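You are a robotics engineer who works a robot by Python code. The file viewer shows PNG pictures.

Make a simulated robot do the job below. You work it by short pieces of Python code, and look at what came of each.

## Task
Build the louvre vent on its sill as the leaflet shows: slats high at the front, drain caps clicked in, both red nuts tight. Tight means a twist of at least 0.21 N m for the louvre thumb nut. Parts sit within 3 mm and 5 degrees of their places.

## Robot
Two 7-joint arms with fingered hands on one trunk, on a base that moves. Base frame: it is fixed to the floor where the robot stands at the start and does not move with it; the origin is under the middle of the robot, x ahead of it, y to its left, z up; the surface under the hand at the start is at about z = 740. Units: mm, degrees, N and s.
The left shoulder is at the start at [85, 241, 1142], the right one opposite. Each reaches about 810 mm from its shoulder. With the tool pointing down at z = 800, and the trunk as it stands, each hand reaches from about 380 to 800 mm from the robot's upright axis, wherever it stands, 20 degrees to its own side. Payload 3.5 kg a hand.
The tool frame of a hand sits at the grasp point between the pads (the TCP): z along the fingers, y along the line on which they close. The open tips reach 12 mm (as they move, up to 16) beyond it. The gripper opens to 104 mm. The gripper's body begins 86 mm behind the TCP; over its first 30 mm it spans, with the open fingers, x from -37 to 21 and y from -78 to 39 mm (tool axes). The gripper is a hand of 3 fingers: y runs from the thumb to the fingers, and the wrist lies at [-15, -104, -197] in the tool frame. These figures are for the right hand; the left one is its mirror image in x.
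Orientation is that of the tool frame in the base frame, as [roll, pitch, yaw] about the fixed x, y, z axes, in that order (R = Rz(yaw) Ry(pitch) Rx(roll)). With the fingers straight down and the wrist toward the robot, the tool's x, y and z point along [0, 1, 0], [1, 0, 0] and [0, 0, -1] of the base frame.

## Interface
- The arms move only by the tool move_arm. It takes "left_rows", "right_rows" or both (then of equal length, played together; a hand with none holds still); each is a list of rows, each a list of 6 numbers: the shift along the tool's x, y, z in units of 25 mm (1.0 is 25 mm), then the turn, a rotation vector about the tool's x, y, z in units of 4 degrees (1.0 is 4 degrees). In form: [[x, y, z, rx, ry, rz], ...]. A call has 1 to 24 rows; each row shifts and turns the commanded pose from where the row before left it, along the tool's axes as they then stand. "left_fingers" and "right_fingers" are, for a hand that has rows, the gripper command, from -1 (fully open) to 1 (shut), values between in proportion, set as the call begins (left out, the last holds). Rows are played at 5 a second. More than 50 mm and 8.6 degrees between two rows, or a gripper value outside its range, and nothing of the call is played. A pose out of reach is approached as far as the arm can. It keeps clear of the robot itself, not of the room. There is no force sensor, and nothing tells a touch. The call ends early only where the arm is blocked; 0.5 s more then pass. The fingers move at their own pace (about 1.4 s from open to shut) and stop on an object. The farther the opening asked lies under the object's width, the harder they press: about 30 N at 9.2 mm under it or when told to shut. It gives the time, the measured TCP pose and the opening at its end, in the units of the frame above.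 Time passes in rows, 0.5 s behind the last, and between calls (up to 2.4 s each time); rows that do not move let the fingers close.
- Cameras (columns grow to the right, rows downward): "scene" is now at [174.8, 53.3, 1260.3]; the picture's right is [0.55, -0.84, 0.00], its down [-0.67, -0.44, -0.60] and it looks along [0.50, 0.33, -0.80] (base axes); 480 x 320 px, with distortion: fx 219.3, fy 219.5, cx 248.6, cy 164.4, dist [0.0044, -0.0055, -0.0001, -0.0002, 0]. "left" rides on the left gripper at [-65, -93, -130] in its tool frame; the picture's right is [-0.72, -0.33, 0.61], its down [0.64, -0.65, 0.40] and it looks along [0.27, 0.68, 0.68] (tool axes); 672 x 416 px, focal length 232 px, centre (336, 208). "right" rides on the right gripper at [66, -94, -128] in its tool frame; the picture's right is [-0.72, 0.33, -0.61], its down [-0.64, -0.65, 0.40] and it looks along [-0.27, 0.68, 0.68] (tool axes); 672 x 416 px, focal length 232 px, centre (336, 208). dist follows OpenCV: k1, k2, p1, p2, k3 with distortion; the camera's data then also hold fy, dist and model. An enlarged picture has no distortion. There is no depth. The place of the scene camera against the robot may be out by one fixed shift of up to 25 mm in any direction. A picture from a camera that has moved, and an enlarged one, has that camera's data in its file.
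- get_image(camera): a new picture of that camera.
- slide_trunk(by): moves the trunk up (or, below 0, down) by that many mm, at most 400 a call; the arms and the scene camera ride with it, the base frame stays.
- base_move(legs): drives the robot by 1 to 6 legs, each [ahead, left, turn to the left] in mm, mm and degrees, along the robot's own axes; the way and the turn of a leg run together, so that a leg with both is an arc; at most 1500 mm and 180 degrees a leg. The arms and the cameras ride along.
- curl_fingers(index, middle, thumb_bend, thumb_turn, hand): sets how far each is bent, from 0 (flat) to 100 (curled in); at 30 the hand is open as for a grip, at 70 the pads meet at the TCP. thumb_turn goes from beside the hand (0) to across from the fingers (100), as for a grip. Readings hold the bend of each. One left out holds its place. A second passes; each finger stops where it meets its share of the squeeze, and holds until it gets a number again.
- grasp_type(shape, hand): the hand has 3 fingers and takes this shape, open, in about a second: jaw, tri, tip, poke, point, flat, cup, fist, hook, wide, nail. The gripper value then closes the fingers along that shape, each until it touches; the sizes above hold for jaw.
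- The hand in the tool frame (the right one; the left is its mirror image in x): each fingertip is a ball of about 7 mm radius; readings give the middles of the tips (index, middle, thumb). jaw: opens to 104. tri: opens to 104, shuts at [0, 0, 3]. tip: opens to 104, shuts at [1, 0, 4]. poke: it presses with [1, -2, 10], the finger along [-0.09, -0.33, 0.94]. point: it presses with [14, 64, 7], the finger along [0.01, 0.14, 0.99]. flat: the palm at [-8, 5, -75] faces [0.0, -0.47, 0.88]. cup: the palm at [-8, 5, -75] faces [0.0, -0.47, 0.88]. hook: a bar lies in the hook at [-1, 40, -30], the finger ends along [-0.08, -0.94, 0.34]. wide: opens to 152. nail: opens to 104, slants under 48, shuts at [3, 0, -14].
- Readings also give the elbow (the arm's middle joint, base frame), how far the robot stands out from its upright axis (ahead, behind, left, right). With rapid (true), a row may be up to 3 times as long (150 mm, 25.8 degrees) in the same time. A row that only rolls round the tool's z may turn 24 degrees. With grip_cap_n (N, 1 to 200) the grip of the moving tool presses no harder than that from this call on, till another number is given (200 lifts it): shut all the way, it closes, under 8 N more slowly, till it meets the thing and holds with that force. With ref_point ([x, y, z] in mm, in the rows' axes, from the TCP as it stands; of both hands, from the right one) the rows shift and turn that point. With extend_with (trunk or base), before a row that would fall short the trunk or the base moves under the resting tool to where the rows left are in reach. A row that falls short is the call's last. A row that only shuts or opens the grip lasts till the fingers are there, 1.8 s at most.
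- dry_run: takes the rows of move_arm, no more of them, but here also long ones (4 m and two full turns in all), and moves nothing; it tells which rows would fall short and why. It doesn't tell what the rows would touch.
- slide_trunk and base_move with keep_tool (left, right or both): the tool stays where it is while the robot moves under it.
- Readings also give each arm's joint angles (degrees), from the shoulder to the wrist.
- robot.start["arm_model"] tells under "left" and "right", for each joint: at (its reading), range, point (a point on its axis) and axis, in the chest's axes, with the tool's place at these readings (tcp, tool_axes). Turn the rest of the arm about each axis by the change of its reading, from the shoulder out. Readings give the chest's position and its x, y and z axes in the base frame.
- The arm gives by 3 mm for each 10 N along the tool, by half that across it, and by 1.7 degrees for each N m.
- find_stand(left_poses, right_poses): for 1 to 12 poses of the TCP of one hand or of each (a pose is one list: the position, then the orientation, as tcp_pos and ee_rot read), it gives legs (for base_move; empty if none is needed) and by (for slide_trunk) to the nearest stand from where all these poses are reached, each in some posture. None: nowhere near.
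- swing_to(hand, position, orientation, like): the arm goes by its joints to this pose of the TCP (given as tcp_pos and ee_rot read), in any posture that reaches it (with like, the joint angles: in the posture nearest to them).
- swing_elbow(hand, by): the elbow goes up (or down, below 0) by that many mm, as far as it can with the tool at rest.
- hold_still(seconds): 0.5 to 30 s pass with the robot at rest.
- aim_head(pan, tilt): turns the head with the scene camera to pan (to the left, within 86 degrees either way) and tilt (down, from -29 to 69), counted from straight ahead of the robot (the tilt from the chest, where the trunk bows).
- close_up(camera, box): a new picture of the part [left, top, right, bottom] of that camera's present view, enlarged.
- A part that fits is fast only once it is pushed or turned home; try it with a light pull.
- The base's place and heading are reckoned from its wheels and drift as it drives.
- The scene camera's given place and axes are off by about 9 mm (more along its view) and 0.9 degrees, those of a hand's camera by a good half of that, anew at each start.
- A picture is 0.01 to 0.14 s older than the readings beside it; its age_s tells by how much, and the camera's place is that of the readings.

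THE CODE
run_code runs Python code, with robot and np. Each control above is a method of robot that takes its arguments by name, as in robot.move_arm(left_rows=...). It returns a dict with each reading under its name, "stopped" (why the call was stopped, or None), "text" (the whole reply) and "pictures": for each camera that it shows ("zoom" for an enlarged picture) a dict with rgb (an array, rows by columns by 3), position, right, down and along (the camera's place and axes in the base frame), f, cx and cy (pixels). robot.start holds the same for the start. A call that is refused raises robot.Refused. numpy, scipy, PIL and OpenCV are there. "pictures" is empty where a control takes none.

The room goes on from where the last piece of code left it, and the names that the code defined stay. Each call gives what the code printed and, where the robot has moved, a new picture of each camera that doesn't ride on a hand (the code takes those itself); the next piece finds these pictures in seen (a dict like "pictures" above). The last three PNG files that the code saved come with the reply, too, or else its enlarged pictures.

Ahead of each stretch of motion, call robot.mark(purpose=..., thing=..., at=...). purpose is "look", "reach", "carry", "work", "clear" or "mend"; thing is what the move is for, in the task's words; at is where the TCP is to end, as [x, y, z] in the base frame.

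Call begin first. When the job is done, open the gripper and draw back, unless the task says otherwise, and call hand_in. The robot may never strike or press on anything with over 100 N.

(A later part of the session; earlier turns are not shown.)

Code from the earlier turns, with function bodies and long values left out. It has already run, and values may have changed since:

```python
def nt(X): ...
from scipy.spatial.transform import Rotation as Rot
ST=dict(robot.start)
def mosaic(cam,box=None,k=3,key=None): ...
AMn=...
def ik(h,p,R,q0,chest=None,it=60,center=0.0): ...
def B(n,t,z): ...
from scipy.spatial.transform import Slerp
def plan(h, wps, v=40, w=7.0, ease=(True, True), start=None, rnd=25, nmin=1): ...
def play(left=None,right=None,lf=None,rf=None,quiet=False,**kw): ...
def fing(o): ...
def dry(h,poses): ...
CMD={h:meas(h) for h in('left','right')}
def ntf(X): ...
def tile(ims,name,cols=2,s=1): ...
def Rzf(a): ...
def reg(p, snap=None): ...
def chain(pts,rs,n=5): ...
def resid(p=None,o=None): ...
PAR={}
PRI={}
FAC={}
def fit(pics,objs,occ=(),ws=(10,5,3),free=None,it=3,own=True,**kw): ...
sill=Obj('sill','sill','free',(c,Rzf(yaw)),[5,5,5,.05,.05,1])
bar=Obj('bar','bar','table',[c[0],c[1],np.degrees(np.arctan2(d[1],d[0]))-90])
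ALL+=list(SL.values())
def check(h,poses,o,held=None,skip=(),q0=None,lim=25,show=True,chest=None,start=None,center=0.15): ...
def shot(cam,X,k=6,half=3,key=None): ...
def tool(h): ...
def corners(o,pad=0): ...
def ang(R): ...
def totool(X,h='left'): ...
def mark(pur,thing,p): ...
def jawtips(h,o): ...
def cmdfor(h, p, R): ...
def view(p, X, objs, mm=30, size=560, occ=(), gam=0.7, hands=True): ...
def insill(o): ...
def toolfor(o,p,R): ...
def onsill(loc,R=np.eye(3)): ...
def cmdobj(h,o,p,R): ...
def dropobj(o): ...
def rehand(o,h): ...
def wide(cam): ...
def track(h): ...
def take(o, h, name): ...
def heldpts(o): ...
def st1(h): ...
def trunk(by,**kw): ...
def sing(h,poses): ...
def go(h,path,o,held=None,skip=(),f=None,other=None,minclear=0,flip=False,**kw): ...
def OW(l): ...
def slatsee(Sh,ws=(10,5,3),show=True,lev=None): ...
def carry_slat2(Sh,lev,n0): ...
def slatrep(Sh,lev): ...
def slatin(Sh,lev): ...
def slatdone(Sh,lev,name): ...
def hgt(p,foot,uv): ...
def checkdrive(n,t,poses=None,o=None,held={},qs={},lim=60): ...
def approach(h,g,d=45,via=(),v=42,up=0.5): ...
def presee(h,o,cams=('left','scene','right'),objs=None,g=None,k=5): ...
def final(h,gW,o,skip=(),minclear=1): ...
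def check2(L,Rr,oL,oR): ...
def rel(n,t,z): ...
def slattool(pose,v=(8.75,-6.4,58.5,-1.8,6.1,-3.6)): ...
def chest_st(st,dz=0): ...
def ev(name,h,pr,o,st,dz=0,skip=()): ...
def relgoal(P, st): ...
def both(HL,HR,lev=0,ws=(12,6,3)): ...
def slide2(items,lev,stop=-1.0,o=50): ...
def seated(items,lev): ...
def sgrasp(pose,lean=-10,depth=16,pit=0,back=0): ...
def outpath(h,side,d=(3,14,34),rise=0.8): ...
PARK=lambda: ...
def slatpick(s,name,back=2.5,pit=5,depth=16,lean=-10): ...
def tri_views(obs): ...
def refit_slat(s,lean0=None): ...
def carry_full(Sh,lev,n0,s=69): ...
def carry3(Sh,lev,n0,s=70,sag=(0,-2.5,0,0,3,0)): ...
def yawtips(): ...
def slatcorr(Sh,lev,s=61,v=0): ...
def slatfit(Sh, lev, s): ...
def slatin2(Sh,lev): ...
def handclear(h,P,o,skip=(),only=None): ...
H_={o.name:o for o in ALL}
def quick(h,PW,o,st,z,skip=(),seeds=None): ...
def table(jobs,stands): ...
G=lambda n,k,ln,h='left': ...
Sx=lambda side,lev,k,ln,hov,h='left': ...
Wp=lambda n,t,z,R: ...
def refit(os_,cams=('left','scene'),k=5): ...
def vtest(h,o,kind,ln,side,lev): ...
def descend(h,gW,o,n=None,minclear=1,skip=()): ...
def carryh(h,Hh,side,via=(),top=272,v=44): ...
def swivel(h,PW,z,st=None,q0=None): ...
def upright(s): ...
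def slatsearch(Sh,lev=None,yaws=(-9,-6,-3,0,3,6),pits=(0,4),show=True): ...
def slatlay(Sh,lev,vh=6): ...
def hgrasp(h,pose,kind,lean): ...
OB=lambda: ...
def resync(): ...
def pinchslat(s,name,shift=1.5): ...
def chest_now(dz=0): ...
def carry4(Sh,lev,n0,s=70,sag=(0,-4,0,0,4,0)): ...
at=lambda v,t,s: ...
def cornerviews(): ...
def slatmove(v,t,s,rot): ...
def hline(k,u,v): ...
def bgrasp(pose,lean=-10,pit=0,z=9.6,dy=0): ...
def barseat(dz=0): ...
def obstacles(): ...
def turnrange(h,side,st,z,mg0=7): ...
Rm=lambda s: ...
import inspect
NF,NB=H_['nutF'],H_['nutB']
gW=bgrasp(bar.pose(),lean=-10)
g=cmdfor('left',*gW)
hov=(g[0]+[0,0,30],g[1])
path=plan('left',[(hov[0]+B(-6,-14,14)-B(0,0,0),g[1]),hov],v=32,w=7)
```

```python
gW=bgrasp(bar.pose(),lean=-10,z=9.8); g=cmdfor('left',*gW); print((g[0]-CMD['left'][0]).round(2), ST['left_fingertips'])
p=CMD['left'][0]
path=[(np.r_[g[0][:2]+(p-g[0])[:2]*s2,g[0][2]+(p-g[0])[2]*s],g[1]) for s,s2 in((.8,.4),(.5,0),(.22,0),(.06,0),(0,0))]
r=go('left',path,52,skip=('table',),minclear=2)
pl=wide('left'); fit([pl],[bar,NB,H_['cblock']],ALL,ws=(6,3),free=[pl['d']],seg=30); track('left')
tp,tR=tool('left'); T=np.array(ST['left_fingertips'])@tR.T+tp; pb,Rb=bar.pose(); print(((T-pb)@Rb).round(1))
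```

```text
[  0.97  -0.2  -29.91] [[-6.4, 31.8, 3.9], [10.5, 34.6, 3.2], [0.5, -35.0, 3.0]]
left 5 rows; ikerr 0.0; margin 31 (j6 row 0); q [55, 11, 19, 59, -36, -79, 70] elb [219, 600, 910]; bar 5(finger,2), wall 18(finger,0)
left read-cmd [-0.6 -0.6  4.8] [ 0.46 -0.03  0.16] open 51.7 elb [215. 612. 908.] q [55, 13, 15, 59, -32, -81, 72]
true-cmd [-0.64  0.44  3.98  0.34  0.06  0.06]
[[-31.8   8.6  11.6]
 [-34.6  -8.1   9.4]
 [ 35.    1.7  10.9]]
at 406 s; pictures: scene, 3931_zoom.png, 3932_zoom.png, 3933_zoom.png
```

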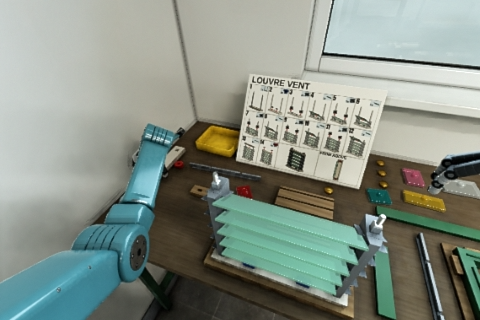

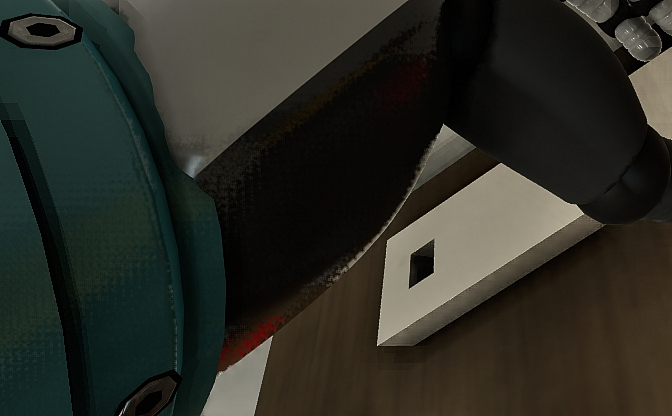

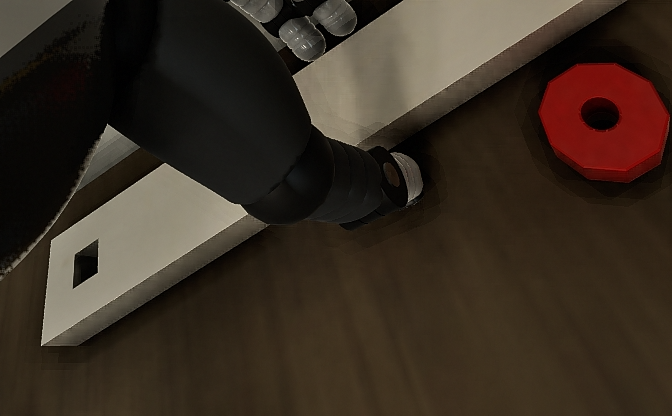

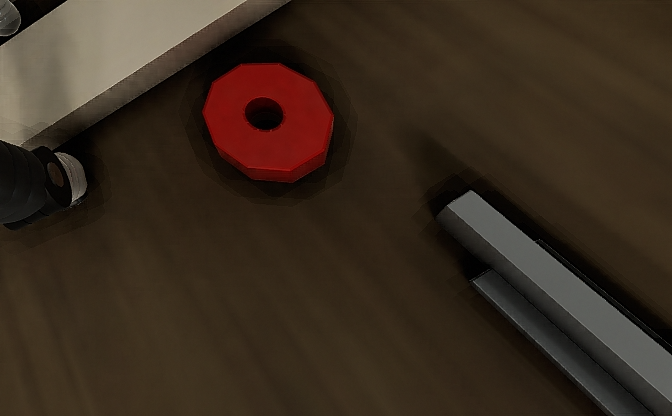

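```python
pp=(CMD['left'][0]+[0,0,-1.0],CMD['left'][1])
play(left=[pp]*3,lf=1,grip_cap_n=26,quiet=True); st1('left'); print(ST['left_fingertips'])
pw=wide('left'); fit([pw],[NB,H_['cblock']],ALL,ws=(6,3),free=[pw['d']],seg=30); track('left')
BH=take(bar,'left','barH'); fit([pw],[BH],ALL,ws=(12,6,3),seg=30); print(PAR[BH.pn],ntf(BH.pose()[0]),ang(BH.pose()[1]),resid(o=BH.name))
tile([view(pw,BH.pose()[0]+[0,0,10],[BH,NB],170,900,occ=ALL)],'a.png',1)
```

```text
left read-cmd [-1.2 -0.6  5.3] [0.55 0.01 0.18] open 36.0 elb [215. 612. 908.] q [55, 13, 15, 59, -32, -81, 72]
[[-6.0, 24.6, 3.5], [11.1, 24.9, 3.6], [0.7, -24.8, 2.3]]
true-cmd [-0.82  0.24  4.86  0.49  0.08  0.16]
[ 3.85 -0.63 12.71 -0.01  0.06  0.17] [525.  801.5 740.5] [ -0.01   0.06 -90.56] ['left_186/barH n64 med0.09 in100%']
at 407 s; pictures: scene, a.png
```

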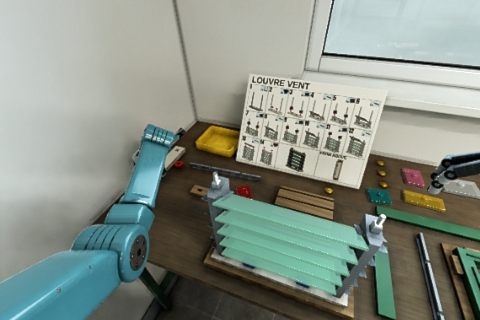

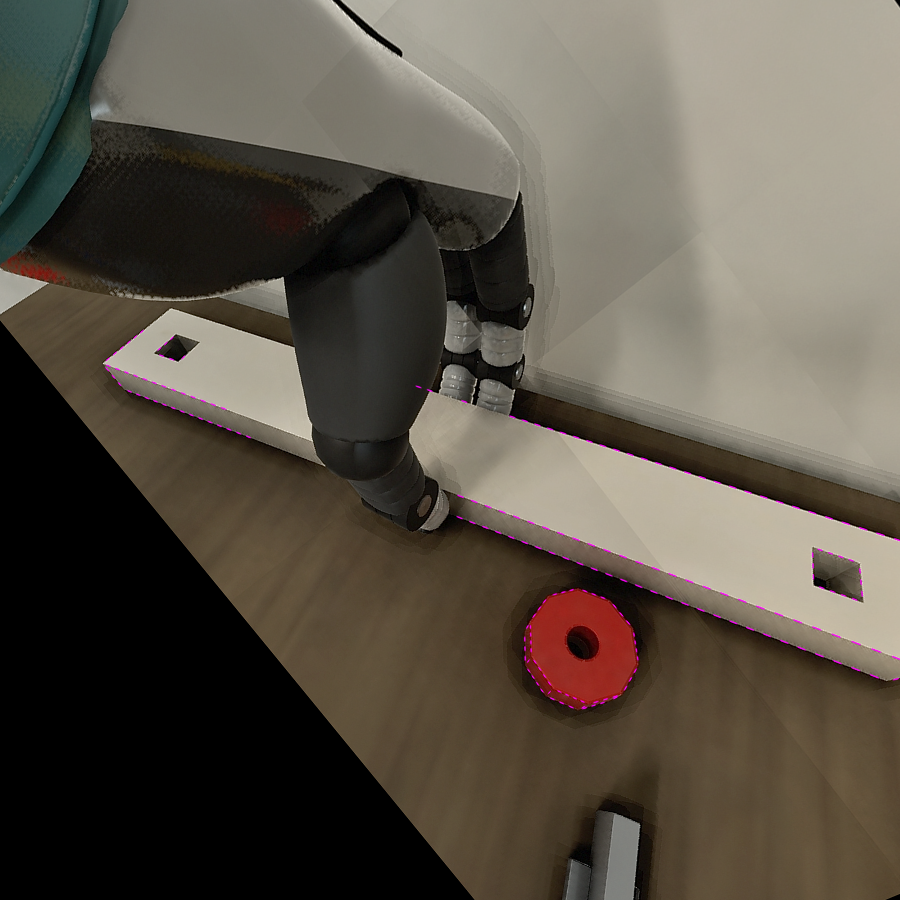

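```python
hW=toolfor(BH,*barseat(42)); print(ntf(hW[0]),np.round(hW[1],2).tolist()); print(barseat(0)[1].round(2), BH.pose()[1].round(2))
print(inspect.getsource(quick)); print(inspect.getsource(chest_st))
for z in (1110,1150,1200,1250,1300):
    print(z,[quick('left',[toolfor(BH,*barseat(dz))],0,(-100,290),z) for dz in (60,42,0)],[turnrange('left',s,(-100,290),z) for s in(1,-1)])
```

```text
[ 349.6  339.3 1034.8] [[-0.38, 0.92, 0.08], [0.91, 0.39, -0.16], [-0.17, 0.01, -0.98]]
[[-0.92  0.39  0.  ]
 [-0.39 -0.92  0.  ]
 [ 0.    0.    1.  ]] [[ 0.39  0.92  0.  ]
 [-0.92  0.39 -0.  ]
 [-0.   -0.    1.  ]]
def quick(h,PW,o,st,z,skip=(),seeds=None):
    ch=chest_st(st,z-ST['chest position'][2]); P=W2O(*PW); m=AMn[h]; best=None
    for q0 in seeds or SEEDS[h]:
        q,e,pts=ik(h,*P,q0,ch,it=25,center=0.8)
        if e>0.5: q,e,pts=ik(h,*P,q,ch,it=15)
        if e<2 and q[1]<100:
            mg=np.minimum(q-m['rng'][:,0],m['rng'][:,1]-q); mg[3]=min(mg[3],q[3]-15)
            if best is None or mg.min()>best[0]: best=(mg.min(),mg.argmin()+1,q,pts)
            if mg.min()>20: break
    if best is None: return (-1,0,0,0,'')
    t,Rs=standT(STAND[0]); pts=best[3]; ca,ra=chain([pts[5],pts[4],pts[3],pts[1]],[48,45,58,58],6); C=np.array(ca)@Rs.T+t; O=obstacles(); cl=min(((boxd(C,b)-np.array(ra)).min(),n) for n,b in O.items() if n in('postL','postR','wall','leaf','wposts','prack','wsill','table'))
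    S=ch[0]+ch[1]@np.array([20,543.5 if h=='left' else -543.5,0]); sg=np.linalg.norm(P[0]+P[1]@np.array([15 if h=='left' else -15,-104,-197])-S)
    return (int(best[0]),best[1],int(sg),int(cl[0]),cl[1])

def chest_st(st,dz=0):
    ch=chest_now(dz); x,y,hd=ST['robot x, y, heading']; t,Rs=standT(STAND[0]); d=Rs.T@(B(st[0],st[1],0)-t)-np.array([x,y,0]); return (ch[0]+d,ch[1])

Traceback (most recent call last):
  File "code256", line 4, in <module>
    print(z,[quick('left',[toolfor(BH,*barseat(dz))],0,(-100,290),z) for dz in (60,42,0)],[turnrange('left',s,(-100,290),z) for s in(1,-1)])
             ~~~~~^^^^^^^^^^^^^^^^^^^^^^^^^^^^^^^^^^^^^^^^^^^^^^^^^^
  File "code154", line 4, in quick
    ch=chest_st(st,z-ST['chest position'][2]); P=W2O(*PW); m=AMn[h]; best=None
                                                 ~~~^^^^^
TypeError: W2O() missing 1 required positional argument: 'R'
at 407 s; pictures: none, as the robot has not moved
```

```python
for z in (1110,1150,1200,1250,1300):
    print(z,[quick('left',toolfor(BH,*barseat(dz)),0,(-100,290),z) for dz in (60,42,0)],[turnrange('left',s,(-100,290),z) for s in(1,-1)],turnrange('right',-1,(-100,290),z))
```

```text
1110 [(17, np.int64(4), 524, 148, 'wall'), (16, np.int64(4), 520, 147, 'wall'), (13, np.int64(4), 512, 136, 'postL')] ['30j6..-130j6', '40j6..-150j6'] 150j6..-80j7
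1150 [(16, np.int64(4), 522, 147, 'wall'), (15, np.int64(4), 519, 146, 'wall'), (13, np.int64(4), 514, 137, 'postL')] ['30j6..-140j6', '50j6..-150j6'] 150j6..-80j7
1200 [(17, np.int64(4), 523, 146, 'wall'), (16, np.int64(4), 522, 146, 'wall'), (16, np.int64(4), 521, 137, 'postL')] ['30j6..-140j6', '40j6..-150j6'] 150j6..-80j7
1250 [(19, np.int64(4), 528, 147, 'wall'), (19, np.int64(4), 529, 147, 'wall'), (20, np.int64(4), 532, 131, 'postL')] ['30j6..-150j6', '30j6..-150j2'] 160j6..-30j6
1300 [(23, np.int64(4), 538, 156, 'wall'), (23, np.int64(4), 540, 159, 'wall'), (26, np.int64(4), 547, 140, 'postL')] ['20j6..-160j6', '20j6..-140j4'] 160j6..-20j6
at 407 s; pictures: none, as the robot has not moved
```

```python
def barpose(n,t,z,rot):
    return B(n,t,z), Rzf(-rot)@bar0R
bar0R=BH.pose()[1].copy()
def armclear(h,path,o):
    q=np.array(ST[h+'_joint angles']); V=heldpts(o); out=[]
    for p,R in path:
        q,e,pts=ik(h,p,R,q,None,it=10,center=.3); ca,ra=chain([pts[5],pts[4],pts[3],pts[1]],[48,45,58,58],8)
        out.append(int((np.linalg.norm((p+V@R.T)[:,None]-np.array(ca)[None],axis=2)-np.array(ra)[None]).min()))
    return out
W=[cmdobj('left',BH,*barpose(525,799,780,0)),cmdobj('left',BH,*barpose(495,705,890,3)),cmdobj('left',BH,*barpose(440,570,1050,45)),cmdobj('left',BH,*barpose(365,385,1055,86)),cmdobj('left',BH,*barseat(48))]
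path=plan('left',W,v=36,w=6.5,rnd=30); print(len(path))
q,b=check('left',path,36,held=heldpts(BH),lim=45); print(dry('left',path)[:200],sing('left',path)); print(armclear('left',path,BH))
```

```text
22
left 22 rows; ikerr 91.4; margin 2 (j2 row 11); q [39, -21, -25, 139, -20, -113, 14] elb [143, 414, 870]; S5 -17(forearm,10), L5 -12(forearm,8), L5_rib -11(forearm,8), postL -3(forearm,9), S4 -2(forearm,9), table 4(held,0), L4 6(forearm,7), L4_rib 9(forearm,7), nutB 13(held,1), postR 16(held,21), S3 18(forearm,8), wall 22(finger,0), L3 29(forearm,6), tray 32(held,1), L3_rib 33(forearm,6), nutF 35(held,1), R5 43(held,21), S2 44(forearm,7)
every row is in reach
left fingertips at the last pose, as now bent (base frame): [[208.0, 456.0, 1034.0], [202.0, 472.0, 1031.0], [160.0, 443.0, 1034.0]] [517, 510, 503, 499, 497, 496, 488, 480, 474, 470, 468, 469, 470, 472, 474, 478, 483, 490, 498, 508, 517, 521]
[154, 146, 136, 127, 120, 116, 119, 120, 120, 118, 119, 113, 95, 93, 59, 52, 54, 58, 64, 70, 74, 76]
at 407 s; pictures: scene
```

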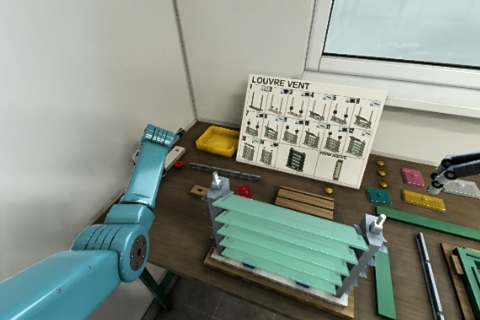

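```python
m=AMn['left']; print(m['rng'].round(0).tolist())
def trace(h,path,chest=None,center=.4,q0=None):
    q=np.array(ST[h+'_joint angles']) if q0 is None else q0
    for p,R in path:
        q,e,pts=ik(h,p,R,q,chest,it=10,center=center); print(ntf(p).round(0),round(e,1),q.round(0).astype(int).tolist(),'elb',nt(pts[3]),'wr',nt(pts[5]),'sh',nt(pts[1]))
    return q
for W in ([(525,799,780,0),(470,715,880,5),(400,680,1030,55),(360,520,1050,88)],[(525,799,780,0),(480,720,900,10),(440,690,1040,70),(370,500,1050,90)]):
    Wc=[cmdobj('left',BH,*barpose(*w)) for w in W]+[cmdobj('left',BH,*barseat(48))]
    path=plan('left',Wc,v=36,w=6.5,rnd=30); q,b=check('left',path,36,held=heldpts(BH),lim=45); print(armclear('left',path,BH))
trace('left',path[::2])
```

```text
[[-66.0, 170.0], [-23.0, 147.0], [-147.0, 147.0], [2.0, 144.0], [-164.0, 164.0], [-115.0, 115.0], [-172.0, 172.0]]
left 25 rows; ikerr 139.0; margin 2 (j2 row 13); q [39, -21, -25, 139, -20, -113, 14] elb [143, 414, 870]; S5 -17(forearm,11), L5 -2(forearm,11), S4 0(forearm,11), L5_rib 1(forearm,11), table 4(held,0), postL 10(forearm,12), nutB 13(held,1), L4 14(forearm,10), postR 17(held,24), L4_rib 17(forearm,10), S3 20(forearm,10), wall 22(finger,0), L3 33(forearm,10), tray 33(held,1), nutF 35(held,1), L3_rib 37(forearm,9), R5 43(held,24)
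[154, 145, 135, 127, 121, 120, 125, 127, 126, 125, 126, 126, 125, 118, 89, 59, 50, 11, 26, 40, 60, 68, 72, 76, 76]
left 27 rows; ikerr 143.9; margin 2 (j2 row 16); q [39, -21, -25, 139, -20, -113, 14] elb [143, 414, 870]; S5 -10(forearm,19), L5 -6(forearm,12), L5_rib -3(forearm,12), postL 3(forearm,13), table 4(held,0), S4 6(forearm,19), nutB 14(held,1), L4 16(forearm,11), postR 16(held,25), L4_rib 18(forearm,11), wall 22(finger,0), S3 31(forearm,20), tray 33(held,1), nutF 36(held,1), L3 37(forearm,9), L3_rib 40(forearm,9), R5 43(held,26)
[154, 146, 137, 130, 125, 123, 127, 129, 130, 129, 127, 125, 126, 125, 122, 117, 102, 73, 55, 32, 11, 43, 59, 70, 73, 76, 76]
[528. 805. 766.] 0.0 [55, 13, 16, 61, -33, -83, 70] elb [218. 606. 911.] wr [478. 701. 958.] sh [  -2.  535. 1107.]
[516. 781. 822.] 0.0 [55, 9, 17, 76, -35, -92, 60] elb [218. 590. 906.] wr [ 460.  680. 1013.] sh [  -2.  535. 1107.]
[495. 745. 877.] 0.0 [55, 4, 18, 91, -39, -101, 49] elb [222. 563. 904.] wr [ 431.  648. 1069.] sh [  -2.  535. 1107.]
[479. 721. 921.] 0.0 [57, 0, 20, 100, -41, -106, 35] elb [230. 543. 912.] wr [ 403.  634. 1113.] sh [  -2.  535. 1107.]
[471. 715. 950.] 0.0 [60, -1, 23, 106, -36, -108, 19] elb [240. 538. 924.] wr [ 377.  647. 1142.] sh [  -2.  535. 1107.]
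[462. 708. 980.] 0.0 [65, -3, 28, 109, -33, -112, 3] elb [254. 532. 945.] wr [ 356.  662. 1171.] sh [  -2.  535. 1107.]
[ 454.  702. 1009.] 0.0 [78, -11, 41, 109, -41, -110, -21] elb [ 279.  494. 1001.] wr [ 340.  679. 1201.] sh [  -2.  535. 1107.]
[ 445.  694. 1038.] 0.0 [92, -16, 53, 108, -50, -110, -42] elb [ 292.  472. 1068.] wr [ 330.  697. 1230.] sh [  -2.  535. 1107.]
[ 426.  650. 1051.] 11.9 [96, -21, 56, 110, -55, -113, -51] elb [ 287.  446. 1092.] wr [ 321.  679. 1243.] sh [  -2.  535. 1107.]
[ 402.  585. 1054.] 81.0 [84, -21, 40, 111, -46, -113, -40] elb [ 278.  442. 1038.] wr [ 340.  630. 1235.] sh [  -2.  535. 1107.]
[ 378.  520. 1057.] 186.1 [87, -21, 41, 125, -58, -113, -58] elb [ 281.  441. 1051.] wr [ 265.  640. 1247.] sh [  -2.  535. 1107.]
[ 365.  452. 1051.] 138.2 [47, -21, -5, 137, -43, -113, -21] elb [178. 424. 890.] wr [ 251.  470. 1156.] sh [  -2.  535. 1107.]
[ 356.  384. 1042.] 103.8 [36, -20, -24, 142, -36, -113, -3] elb [133. 417. 863.] wr [ 207.  412. 1132.] sh [  -2.  535. 1107.]
[ 350.  343. 1036.] 93.4 [34, -21, -31, 141, -33, -113, 6] elb [123. 414. 859.] wr [ 195.  387. 1128.] sh [  -2.  535. 1107.]
at 407 s; pictures: none, as the robot has not moved
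```

```python
W=[cmdobj('left',BH,*barpose(524,798,770,0)),cmdobj('left',BH,*barpose(505,745,800,0))]
path0=plan('left',W,v=22,w=6,rnd=20); print(len(path0)); q1,b=check('left',path0,36,held=heldpts(BH),lim=30)
for dz in (180,220):
    ch=chest_now(dz); s0=(path0[-1][0]+[0,0,dz],path0[-1][1])
    q2,e,pts=ik('left',*s0,q1,ch,it=20,center=.3)
    Wc=[cmdobj('left',BH,*barpose(*w)) for w in [(460,640,1040,25),(380,450,1052,78)]]+[cmdobj('left',BH,*barseat(48))]
    path=plan('left',Wc,v=36,w=6.5,rnd=40,start=s0); q,b=check('left',path,36,held=heldpts(BH),lim=60,q0=q2,chest=ch,start=s0)
    trace('left',path[::3]+path[-1:],ch,q0=q2)
```

```text
6
left 6 rows; ikerr 0.0; margin 22 (j6 row 5); q [53, 3, 19, 79, -42, -93, 62] elb [214, 556, 895]; table 1(held,0), nutB 9(held,1), wall 22(finger,0), nutF 26(held,3)
left 17 rows; ikerr 0.1; margin 5 (j6 row 10); q [50, 23, -54, 120, 25, -98, 68] elb [165, 631, 1104]; postR 14(held,15), postL 16(held,16), S5 39(thumb,16), R5 43(held,16), L5 43(held,16), R5_rib 54(held,16), L5_rib 54(held,16)
[502. 736. 996.] 0.0 [52, 2, 19, 65, -44, -87, 65] elb [ 189.  554. 1111.] wr [ 446.  635. 1188.] sh [ -54.  536. 1290.]
[ 470.  660. 1038.] 0.0 [44, -3, 13, 92, -37, -97, 45] elb [ 159.  522. 1075.] wr [ 385.  581. 1230.] sh [ -54.  536. 1290.]
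[ 439.  588. 1052.] 0.0 [37, -5, 6, 107, -27, -103, 33] elb [ 132.  513. 1052.] wr [ 334.  542. 1243.] sh [ -54.  536. 1290.]
[ 410.  519. 1056.] 0.0 [32, -2, -3, 117, -14, -108, 28] elb [ 112.  523. 1037.] wr [ 295.  510. 1248.] sh [ -54.  536. 1290.]
[ 381.  446. 1057.] 0.1 [31, 4, -14, 122, 1, -110, 30] elb [ 106.  546. 1033.] wr [ 269.  475. 1249.] sh [ -54.  536. 1290.]
[ 354.  357. 1039.] 0.1 [32, 6, -31, 121, 6, -106, 40] elb [ 110.  548. 1035.] wr [ 249.  405. 1231.] sh [ -54.  536. 1290.]
[ 350.  343. 1036.] 0.1 [36, 11, -38, 120, 12, -104, 49] elb [ 126.  573. 1049.] wr [ 247.  394. 1228.] sh [ -54.  536. 1290.]
left 17 rows; ikerr 0.0; margin 13 (j6 row 9); q [42, 22, -53, 116, 19, -92, 63] elb [134, 626, 1118]; postR 14(held,15), postL 16(held,16), S5 39(thumb,16), R5 43(held,16), L5 43(held,16), R5_rib 54(held,16), L5_rib 54(held,16)
[ 502.  736. 1031.] 0.0 [53, 3, 19, 61, -44, -86, 67] elb [ 185.  557. 1157.] wr [ 446.  635. 1223.] sh [ -62.  536. 1330.]
[ 470.  660. 1045.] 0.0 [40, -3, 13, 87, -35, -92, 49] elb [ 143.  526. 1108.] wr [ 385.  581. 1237.] sh [ -62.  536. 1330.]
[ 439.  588. 1052.] 0.0 [32, -2, 4, 103, -24, -97, 39] elb [ 107.  523. 1080.] wr [ 334.  542. 1243.] sh [ -62.  536. 1330.]
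[ 410.  519. 1056.] 0.0 [26, 2, -5, 113, -10, -101, 34] elb [  85.  540. 1065.] wr [ 295.  510. 1248.] sh [ -62.  536. 1330.]
[ 381.  446. 1057.] 0.1 [26, 8, -17, 118, 4, -101, 34] elb [  79.  566. 1064.] wr [ 269.  475. 1249.] sh [ -62.  536. 1330.]
[ 354.  357. 1039.] 0.0 [28, 9, -33, 117, 6, -98, 42] elb [  86.  563. 1068.] wr [ 249.  405. 1231.] sh [ -62.  536. 1330.]
[ 350.  343. 1036.] 0.0 [32, 12, -40, 116, 10, -96, 49] elb [ 101.  581. 1079.] wr [ 247.  394. 1228.] sh [ -62.  536. 1330.]
at 407 s; pictures: none, as the robot has not moved
```

```python
mark('carry','head bar',cmdobj('left',BH,*barseat(0))[0])
W=[cmdobj('left',BH,*barpose(525,800,776,0)),cmdobj('left',BH,*barpose(505,748,805,0))]
path0=plan('left',W,v=22,w=6,rnd=18)
r=go('left',path0,36,held=heldpts(BH)); print(ST['left_fingertips'])
rehand(BH,'left'); pw=wide('left'); fit([pw],[NB,NF,H_['cblock']],ALL+[BH],ws=(8,4,3),free=[pw['d']],seg=30); track('left')
fit([pw],[BH],ALL,ws=(12,6,3),seg=30); print(PAR[BH.pn],ntf(BH.pose()[0]),ang(BH.pose()[1]),resid(o=BH.name))
tile([view(pw,BH.pose()[0]+[0,0,10],[BH,NB,NF],190,900,occ=ALL)],'a.png',1)
```

```text
left 7 rows; ikerr 0.0; margin 22 (j6 row 6); q [54, 2, 21, 79, -43, -93, 61] elb [217, 554, 898]; table -0(held,0), nutB 13(held,2), wall 22(finger,0)
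every row is in reach
left fingertips at the last pose, as now bent (base frame): [[159.0, 917.0, 814.0], [143.0, 912.0, 811.0], [172.0, 870.0, 814.0]] {'table': (np.float64(-0.051506119261375716), 'held', 0)} sing 504
Traceback (most recent call last):
  File "code261", line 4, in <module>
    r=go('left',path0,36,held=heldpts(BH)); print(ST['left_fingertips'])
  File "code86", line 6, in go
    if not t.startswith('every') or bad or ((q[1]>97 or sg<312) and not flip): print(t,bad,'sing',sg); raise RuntimeError('not played')
                                                                                                       ^^^^^^^^^^^^^^^^^^^^^^^^^^^^^^^^
RuntimeError: not played
at 407 s; pictures: scene
```

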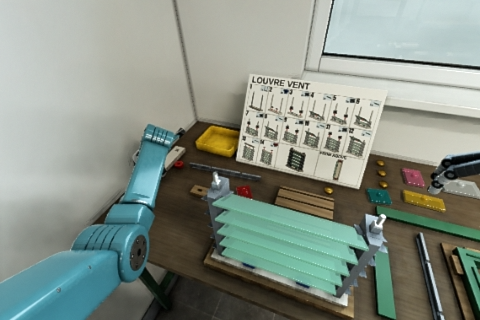

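```python
r=go('left',path0,36,held=heldpts(BH),skip=('table',)); print(ST['left_fingertips'])
rehand(BH,'left'); pw=wide('left'); fit([pw],[NB,NF,H_['cblock']],ALL+[BH],ws=(8,4,3),free=[pw['d']],seg=30); track('left')
fit([pw],[BH],ALL,ws=(12,6,3),seg=30); print(PAR[BH.pn],ntf(BH.pose()[0]),ang(BH.pose()[1]),resid(o=BH.name))
tile([view(pw,BH.pose()[0]+[0,0,10],[BH,NB,NF],190,900,occ=ALL)],'a.png',1)
```

```text
left 7 rows; ikerr 0.0; margin 22 (j6 row 6); q [54, 2, 21, 79, -43, -93, 61] elb [217, 554, 898]; nutB 13(held,2), wall 22(finger,0)
left read-cmd [-0.3 -0.9  4.1] [ 0.46 -0.03  0.16] open 32.3 elb [205. 595. 892.] q [51, 11, 8, 80, -31, -99, 69]
[[-5.2, 24.0, 4.0], [11.1, 25.8, 4.2], [0.4, -23.9, 3.4]]
true-cmd [-0.89  0.16  2.78  0.46  0.04  0.06]
[ 4.35  0.46 12.69 -0.91  0.11  0.15] [504.4 749.1 802.9] [ -0.88   0.06 -90.67] ['left_187/barH n63 med0.06 in100%']
at 409 s; pictures: scene, a.png
```

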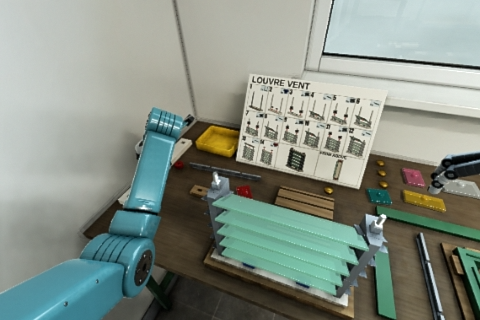

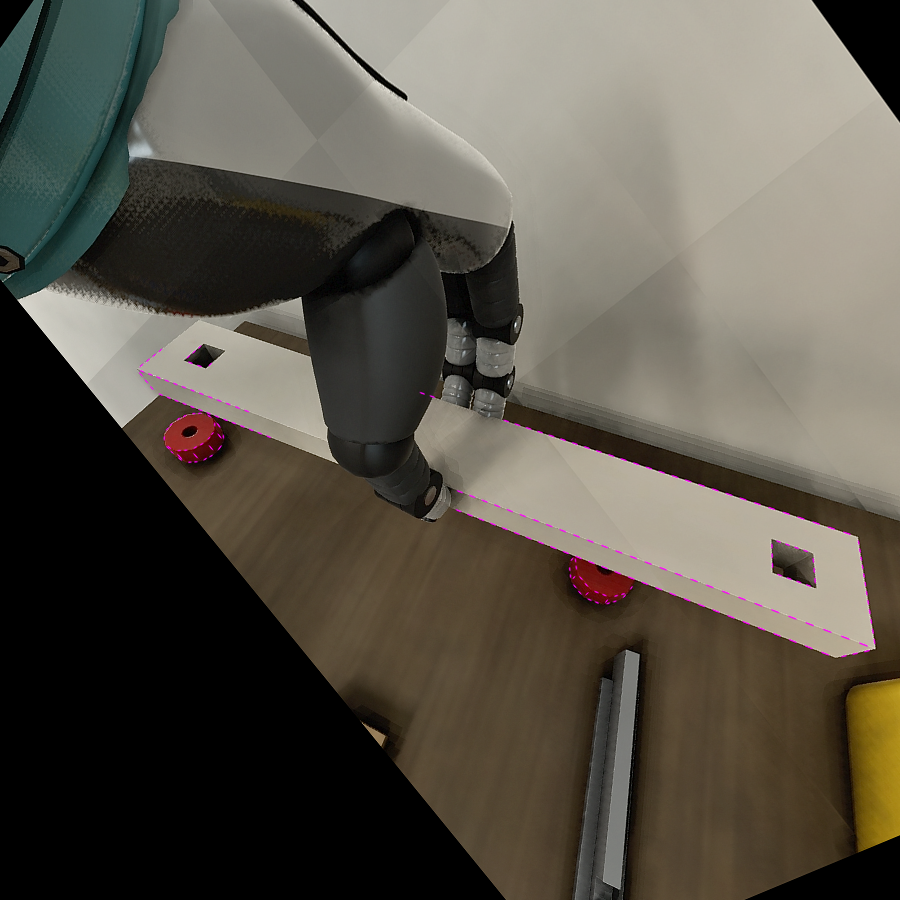

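```python
trunk(220,keep_tool='right'); print(ST['left_fingertips'])
rehand(BH,'left'); pw=wide('left'); psn=reg(mosaic('scene',[130,130,400,310],4))
fit([pw,psn],OB()+[NB,NF],ALL+[BH],ws=(8,4,3),free=[pw['d'],psn['d']],seg=30); track('left')
fit([pw],[BH],ALL,ws=(12,6,3),seg=30); print(PAR[BH.pn],ntf(BH.pose()[0]),ang(BH.pose()[1]),resid(o=BH.name))
Wc=[cmdobj('left',BH,*barpose(*w)) for w in [(460,640,1045,25),(380,450,1052,78)]]+[cmdobj('left',BH,*barseat(50))]
path=plan('left',Wc,v=36,w=6.5,rnd=40); q,b=check('left',path,36,held=heldpts(BH),lim=80); print(armclear('left',path,BH),dry('left',path)[:40])
```

```text
left read-cmd [-0.  -0.1  3.7] [ 0.58 -0.31 -0.04] open 31.6 elb [ 190.  573. 1168.] q [55, 6, 15, 56, -41, -87, 72]
right read-cmd [-0.2  0.2 -4.2] [-0.15  0.33 -0.21] open 62.9 elb [  79. -135. 1146.] q [36, 42, -35, 91, 81, -55, -39]
chest [-196.2, 236.2, 1329.8] 2.9 [-425.0, 329.0]
[[-5.7, 24.1, 4.4], [10.6, 24.9, 3.6], [0.4, -23.9, 3.4]]
true-cmd [-1.03  0.69  2.53  0.69 -0.3   0.01]
[ 3.96  0.37 12.97 -0.44 -0.13 -0.22] [ 505.   749.5 1022.4] [ -0.01  -0.09 -91.09] ['left_188/barH n61 med0.19 in74%']
left 17 rows; ikerr 0.0; margin 12 (j6 row 9); q [43, 22, -53, 117, 19, -94, 64] elb [137, 624, 1118]; postR 16(held,15), postL 20(held,16), S5 43(held,16), R5 46(held,16), L5 48(held,16), R5_rib 57(held,16), L5_rib 59(held,16), otherhand 71(held,16)
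[145, 142, 140, 137, 135, 134, 132, 130, 128, 126, 125, 125, 127, 127, 129, 130, 132] every row is in reach
left fingertips at
at 413 s; pictures: scene, 3980_zoom.png, 3981_zoom.png, 3982_zoom.png
```

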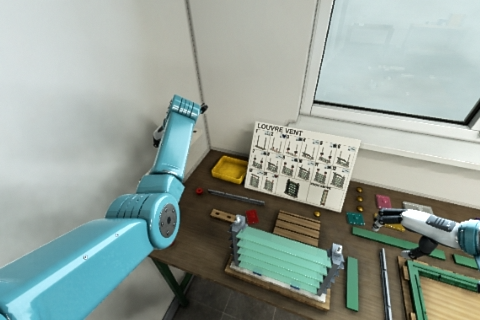

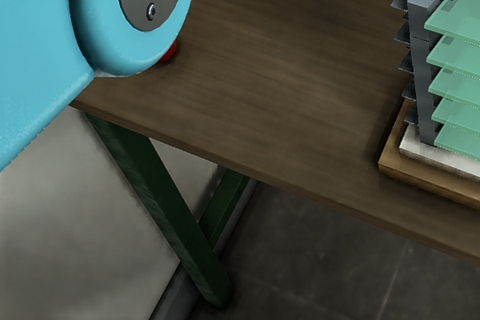

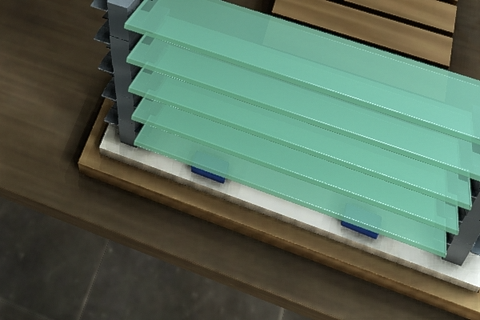

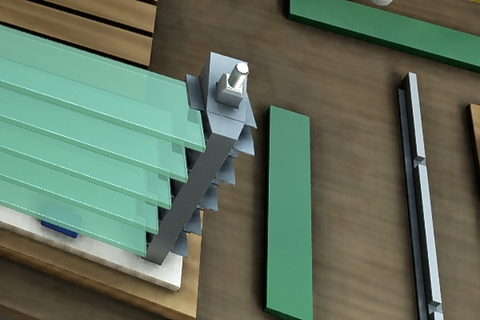

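```python
r=go('left',path,36,held=heldpts(BH)); print(ST['left_fingertips'])
def barsee(ws=(12,6,3),show=True):
    rehand(BH,'left'); V=corners(BH); PL=onsill([0,128,225])[0]; PRr=onsill([0,-128,225])[0]
    ps=[shot('scene',np.vstack([V,PL,PRr]),6,8),shot('right',np.vstack([V[np.argsort(V@(PL-PRr))[:4]],PRr,PRr+[0,0,-30]]),4,14),shot('left',np.vstack([V[np.argsort(V@(PL-PRr))[:4]],PRr,PRr+[0,0,-30]]),4,14)]
    pw=[wide('left'),reg(mosaic('scene',[190,190,370,310],4)),wide('right')]
    fit(ps+pw,[sill]+[x for x in ALL if x.geo in('holder',)],ALL+[BH],ws=(8,4,3),free=[p['d'] for p in ps],seg=30); track('left')
    fit(ps+pw[:1],[BH],ALL,ws=ws,seg=30); print('in hand',PAR[BH.pn],'in sill',insill(BH),resid(o=BH.name))
    p,R=BH.pose(); 
    for s in(1,-1):
        c=p+R@[0,-128*s,0]; print('hole',s,((c-sill.pose()[0])@sill.pose()[1]-[0,128*s,0]).round(2))
    if show:
        tile([view(ps[0],PL+[0,0,20],[BH,sill],45,480,occ=ALL),view(ps[0],PRr+[0,0,20],[BH,sill],45,480,occ=ALL),view(ps[1],PRr+[0,0,20],[BH,sill],45,480,occ=ALL),view(ps[2],PRr+[0,0,20],[BH,sill],45,480,occ=ALL),view(pw[0],PL+[0,0,20],[BH,sill],45,480,occ=ALL),view(pw[2],PL+[0,0,20],[BH,sill],45,480,occ=ALL)],'b.png',3)
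    return ps,pw
ps,pw=barsee()
```

```text
left 17 rows; ikerr 0.0; margin 12 (j6 row 9); q [43, 22, -53, 117, 19, -94, 64] elb [137, 624, 1118]; postR 16(held,15), postL 20(held,16)
left read-cmd [-1.2 -0.4  2.1] [ 0.42 -0.09  0.15] open 31.3 elb [ 106.  583. 1082.] q [32, 12, -40, 117, 9, -98, 50]
[[-5.7, 24.1, 4.4], [11.8, 23.9, 3.7], [0.4, -23.9, 3.4]]
true-cmd [-0.36  0.27  1.23  0.49 -0.16  0.23]
in hand [ 3.06 -0.69 13.07 -0.21 -0.18  0.74] in sill (array([ -0.65,  -1.35, 258.77]), array([  -0.71,   -0.23, -178.81])) ['scene_189/barH n9 med0.24 in78%', 'right_189/barH n26 med0.24 in96%', 'left_189/barH n22 med0.82 in64%', 'left_189/barH n44 med0.51 in70%']
hole 1 [ -3.29  -1.38 260.35]
hole -1 [  1.99  -1.31 257.19]
at 417 s; pictures: scene, b.png
```

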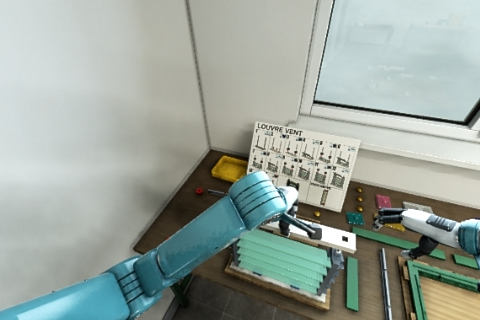

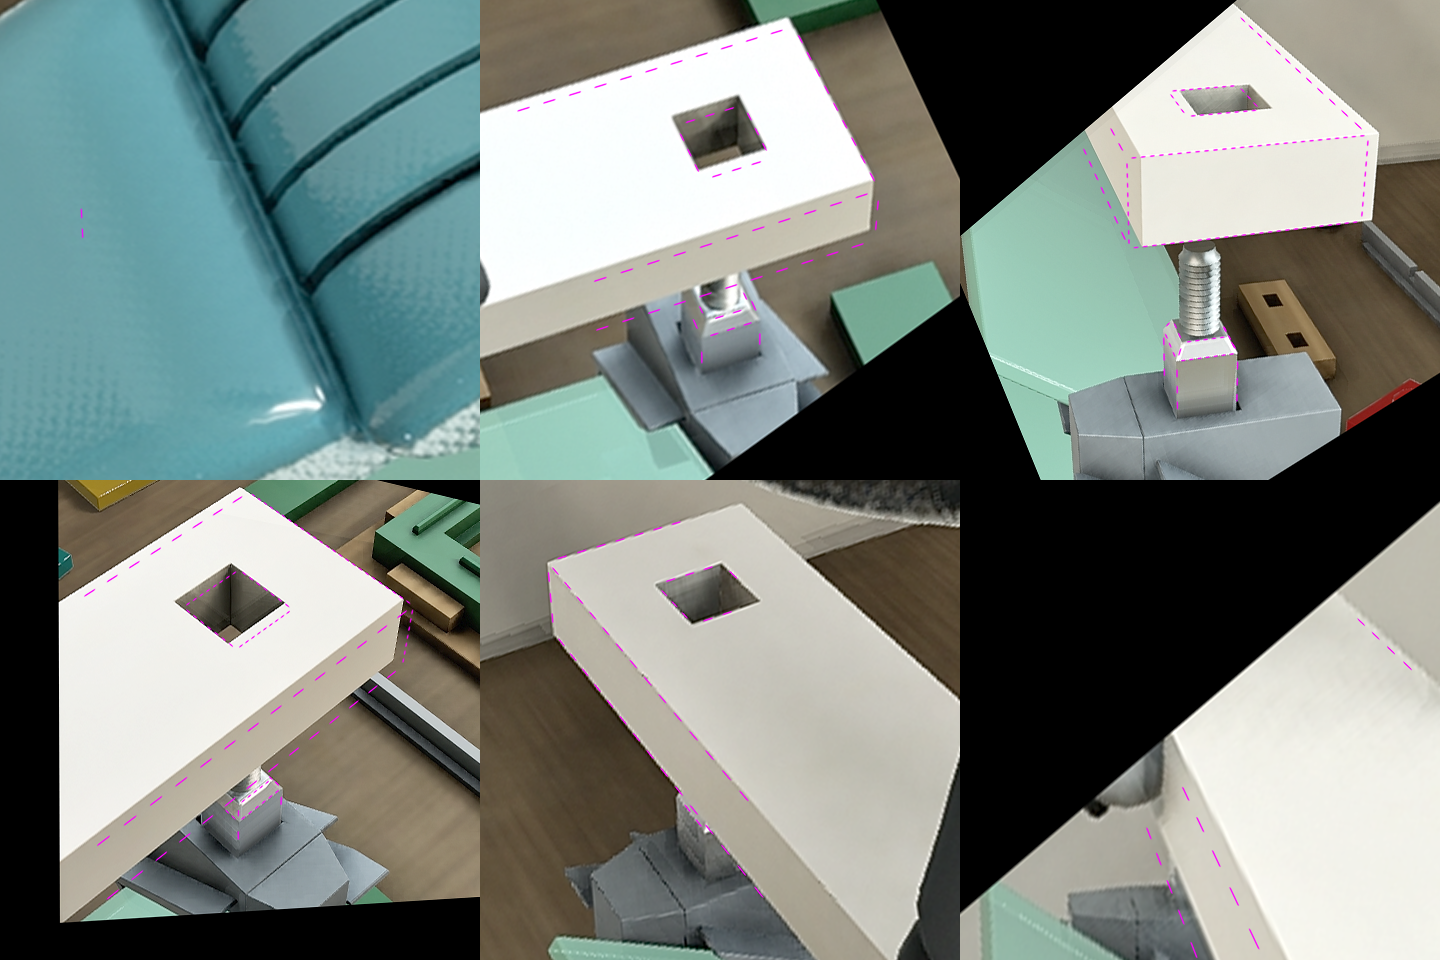

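```python
def barfit(ps,yaws=(-1.5,0,1.5,3),pits=(-1,0,1)):
    v0=PAR[BH.pn].copy(); res=[]
    for y in yaws:
        for pt in pits:
            v=v0.copy(); v[5]+=y; v[3]+=pt; PAR[BH.pn]=v; PRI[BH.pn]=(v.copy(),np.array([2.5,2.5,2,3,3,4.])); dropobj(BH)
            fit(ps,[BH],ALL,ws=(12,6,3),seg=30); sc=sum((abs(f['f']())<1).sum() for k,f in FAC.items() if k[0]=='e' and f['o']==BH.name); res.append((sc,PAR[BH.pn].copy()))
    res.sort(key=lambda r:-r[0]); print([(int(r[0]),r[1][5].round(1),r[1][3].round(1)) for r in res]); PAR[BH.pn]=res[0][1]; dropobj(BH); PRI[BH.pn]=(PAR[BH.pn].copy(),np.array([2.5,2.5,2,3,3,3.])); fit(ps,[BH],ALL,ws=(4,3),seg=30)
def barrep(ps,pw):
    PL=onsill([0,128,225])[0]; PRr=onsill([0,-128,225])[0]
    print('in hand',PAR[BH.pn],'in sill',insill(BH),resid(o=BH.name)); p,R=BH.pose()
    for s in(1,-1):
        c=p+R@[0,-128*s,0]; print('hole',s,((c-sill.pose()[0])@sill.pose()[1]-[0,128*s,0]).round(2))
    z=[0,0,max(0,insill(BH)[0][2]-238)]
    tile([view(ps[0],PRr+z,[BH,sill],45,480,occ=ALL),view(ps[1],PRr+z,[BH,sill],45,480,occ=ALL),view(ps[2],PRr+z,[BH,sill],45,480,occ=ALL),view(pw[0],PL+z,[BH,sill],45,480,occ=ALL),view(pw[2],PL+z,[BH,sill],45,480,occ=ALL),view(ps[0],(PL+PRr)/2+z,[BH,sill],160,480,occ=ALL)],'b.png',3)
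barfit(ps+pw[:1]); barrep(ps,pw)
```

```text
[(176, np.float64(1.2), np.float64(-0.2)), (176, np.float64(1.2), np.float64(-0.2)), (176, np.float64(1.2), np.float64(-0.2)), (174, np.float64(1.2), np.float64(-0.2)), (170, np.float64(1.2), np.float64(-0.2)), (73, np.float64(1.0), np.float64(-0.2)), (62, np.float64(0.1), np.float64(-0.2)), (56, np.float64(2.9), np.float64(-0.2)), (46, np.float64(0.4), np.float64(0.3)), (40, np.float64(2.6), np.float64(-0.7)), (29, np.float64(4.1), np.float64(0.2)), (28, np.float64(-0.4), np.float64(-0.6))]
in hand [ 3.13  0.34 13.09 -0.21 -0.08  1.19] in sill (array([  0.38,  -1.28, 258.75]), array([  -0.7 ,   -0.12, -178.37])) ['scene_189/barH n24 med0.71 in96%', 'right_189/barH n36 med0.30 in100%', 'left_189/barH n54 med0.16 in96%', 'left_189/barH n65 med0.09 in100%']
hole 1 [ -3.26  -1.34 260.31]
hole -1 [  4.02  -1.22 257.19]
at 417 s; pictures: b.png
```

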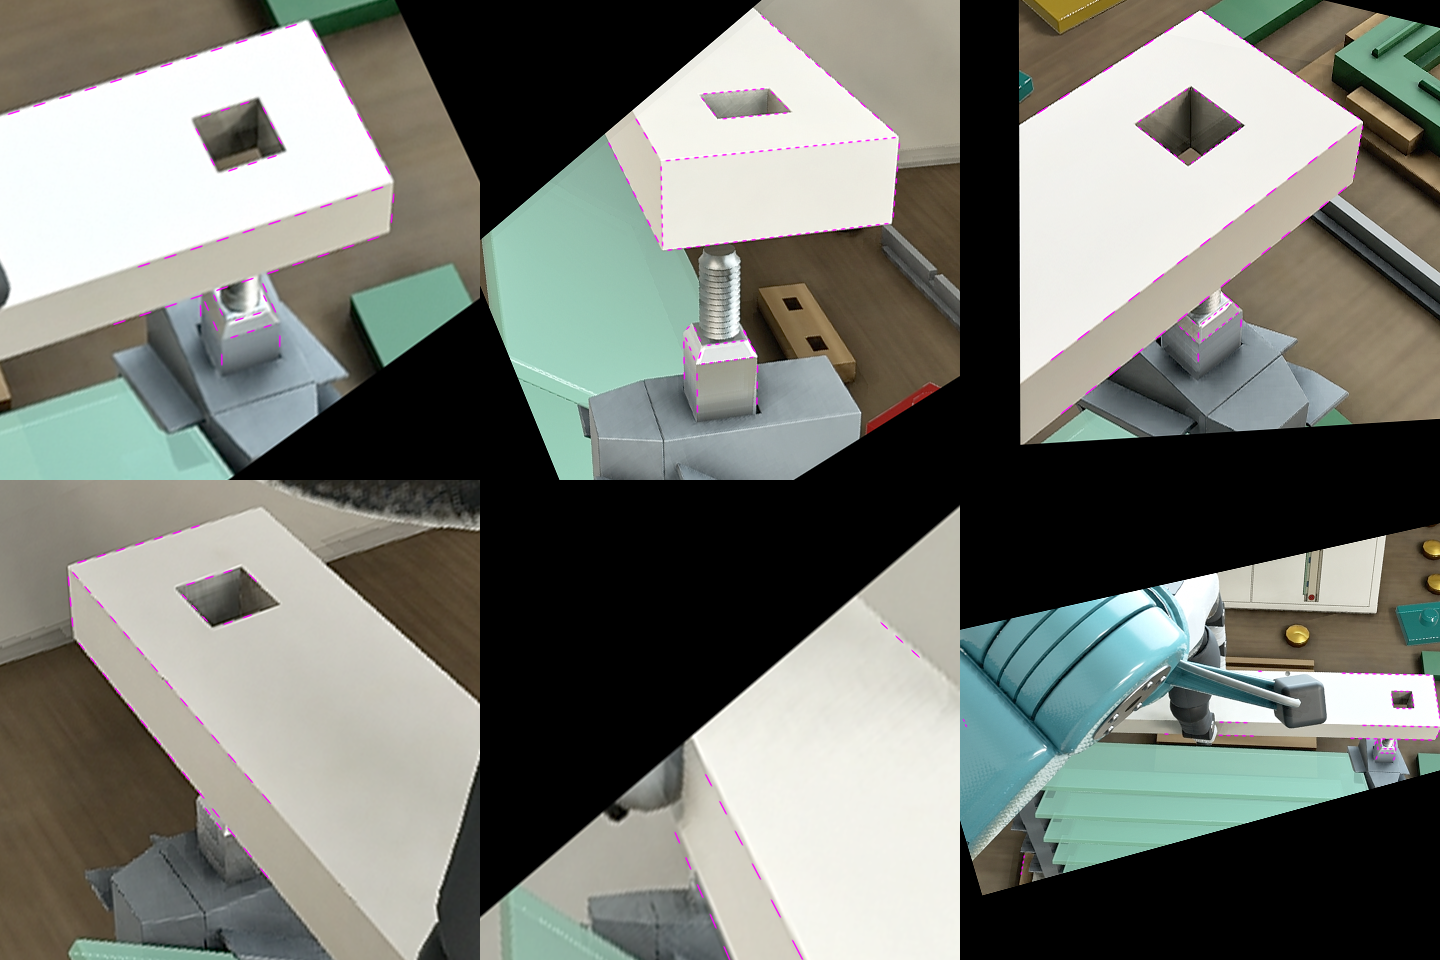

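```python
g=cmdobj('left',BH,*barseat(38.5)); p0,R0=CMD['left']; sl=Slerp([0,1],Rot.from_matrix([R0,g[1]]))
path=[(p0+(g[0]-p0)*s,sl(min(1,s*1.25)).as_matrix()) for s in(.3,.7,.95,1)]
r=go('left',path,36,held=heldpts(BH)); print(ST['left_fingertips'])
def barsee():
    rehand(BH,'left'); V=corners(BH); PL=onsill([0,128,225])[0]; PRr=onsill([0,-128,225])[0]; E=V[np.argsort(V@(PL-PRr))[:4]]
    ps=[shot('scene',np.vstack([V,PL,PRr]),6,8),shot('right',np.vstack([E,PRr,PRr+[0,0,-30]]),4,14),shot('left',np.vstack([E,PRr,PRr+[0,0,-30]]),4,14)]
    pw=[wide('left'),reg(mosaic('scene',[190,190,370,310],4)),wide('right')]
    fit(ps+pw,[sill]+[x for x in ALL if x.geo in('holder',)],ALL+[BH],ws=(8,4,3),free=[p['d'] for p in ps],seg=30); track('left')
    barfit(ps+pw[:1],yaws=(-1,-.5,0,.5,1),pits=(0,)); barrep(ps,pw); return ps,pw
ps,pw=barsee()
```

```text
left 4 rows; ikerr 0.0; margin 20 (j6 row 0); q [41, 23, -53, 117, 20, -90, 63] elb [130, 631, 1115]; postL 14(held,3), postR 14(held,3)
left read-cmd [-1.  -0.8 -0.2] [0.37 0.02 0.08] open 31.3 elb [  94.  587. 1077.] q [30, 13, -40, 117, 10, -94, 48]
[[-5.7, 24.1, 4.4], [11.1, 24.9, 3.7], [0.4, -23.9, 3.4]]
true-cmd [-0.63  0.42  0.63  0.5  -0.24  0.06]
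[(151, np.float64(0.7), np.float64(-0.1)), (151, np.float64(0.7), np.float64(-0.1)), (149, np.float64(0.7), np.float64(-0.1)), (149, np.float64(0.7), np.float64(-0.1)), (106, np.float64(0.8), np.float64(-0.1))]
in hand [ 3.41  0.42 13.1  -0.12  0.03  0.72] in sill (array([ -0.08,   0.52, 247.84]), array([  0.1 ,   0.18, 179.36])) ['scene_190/barH n25 med0.87 in64%', 'right_190/barH n36 med0.47 in86%', 'left_190/barH n53 med0.40 in75%', 'left_190/barH n64 med0.19 in100%']
hole 1 [  1.35   0.51 247.62]
hole -1 [ -1.51   0.52 248.06]
at 418 s; pictures: scene, b.png
```

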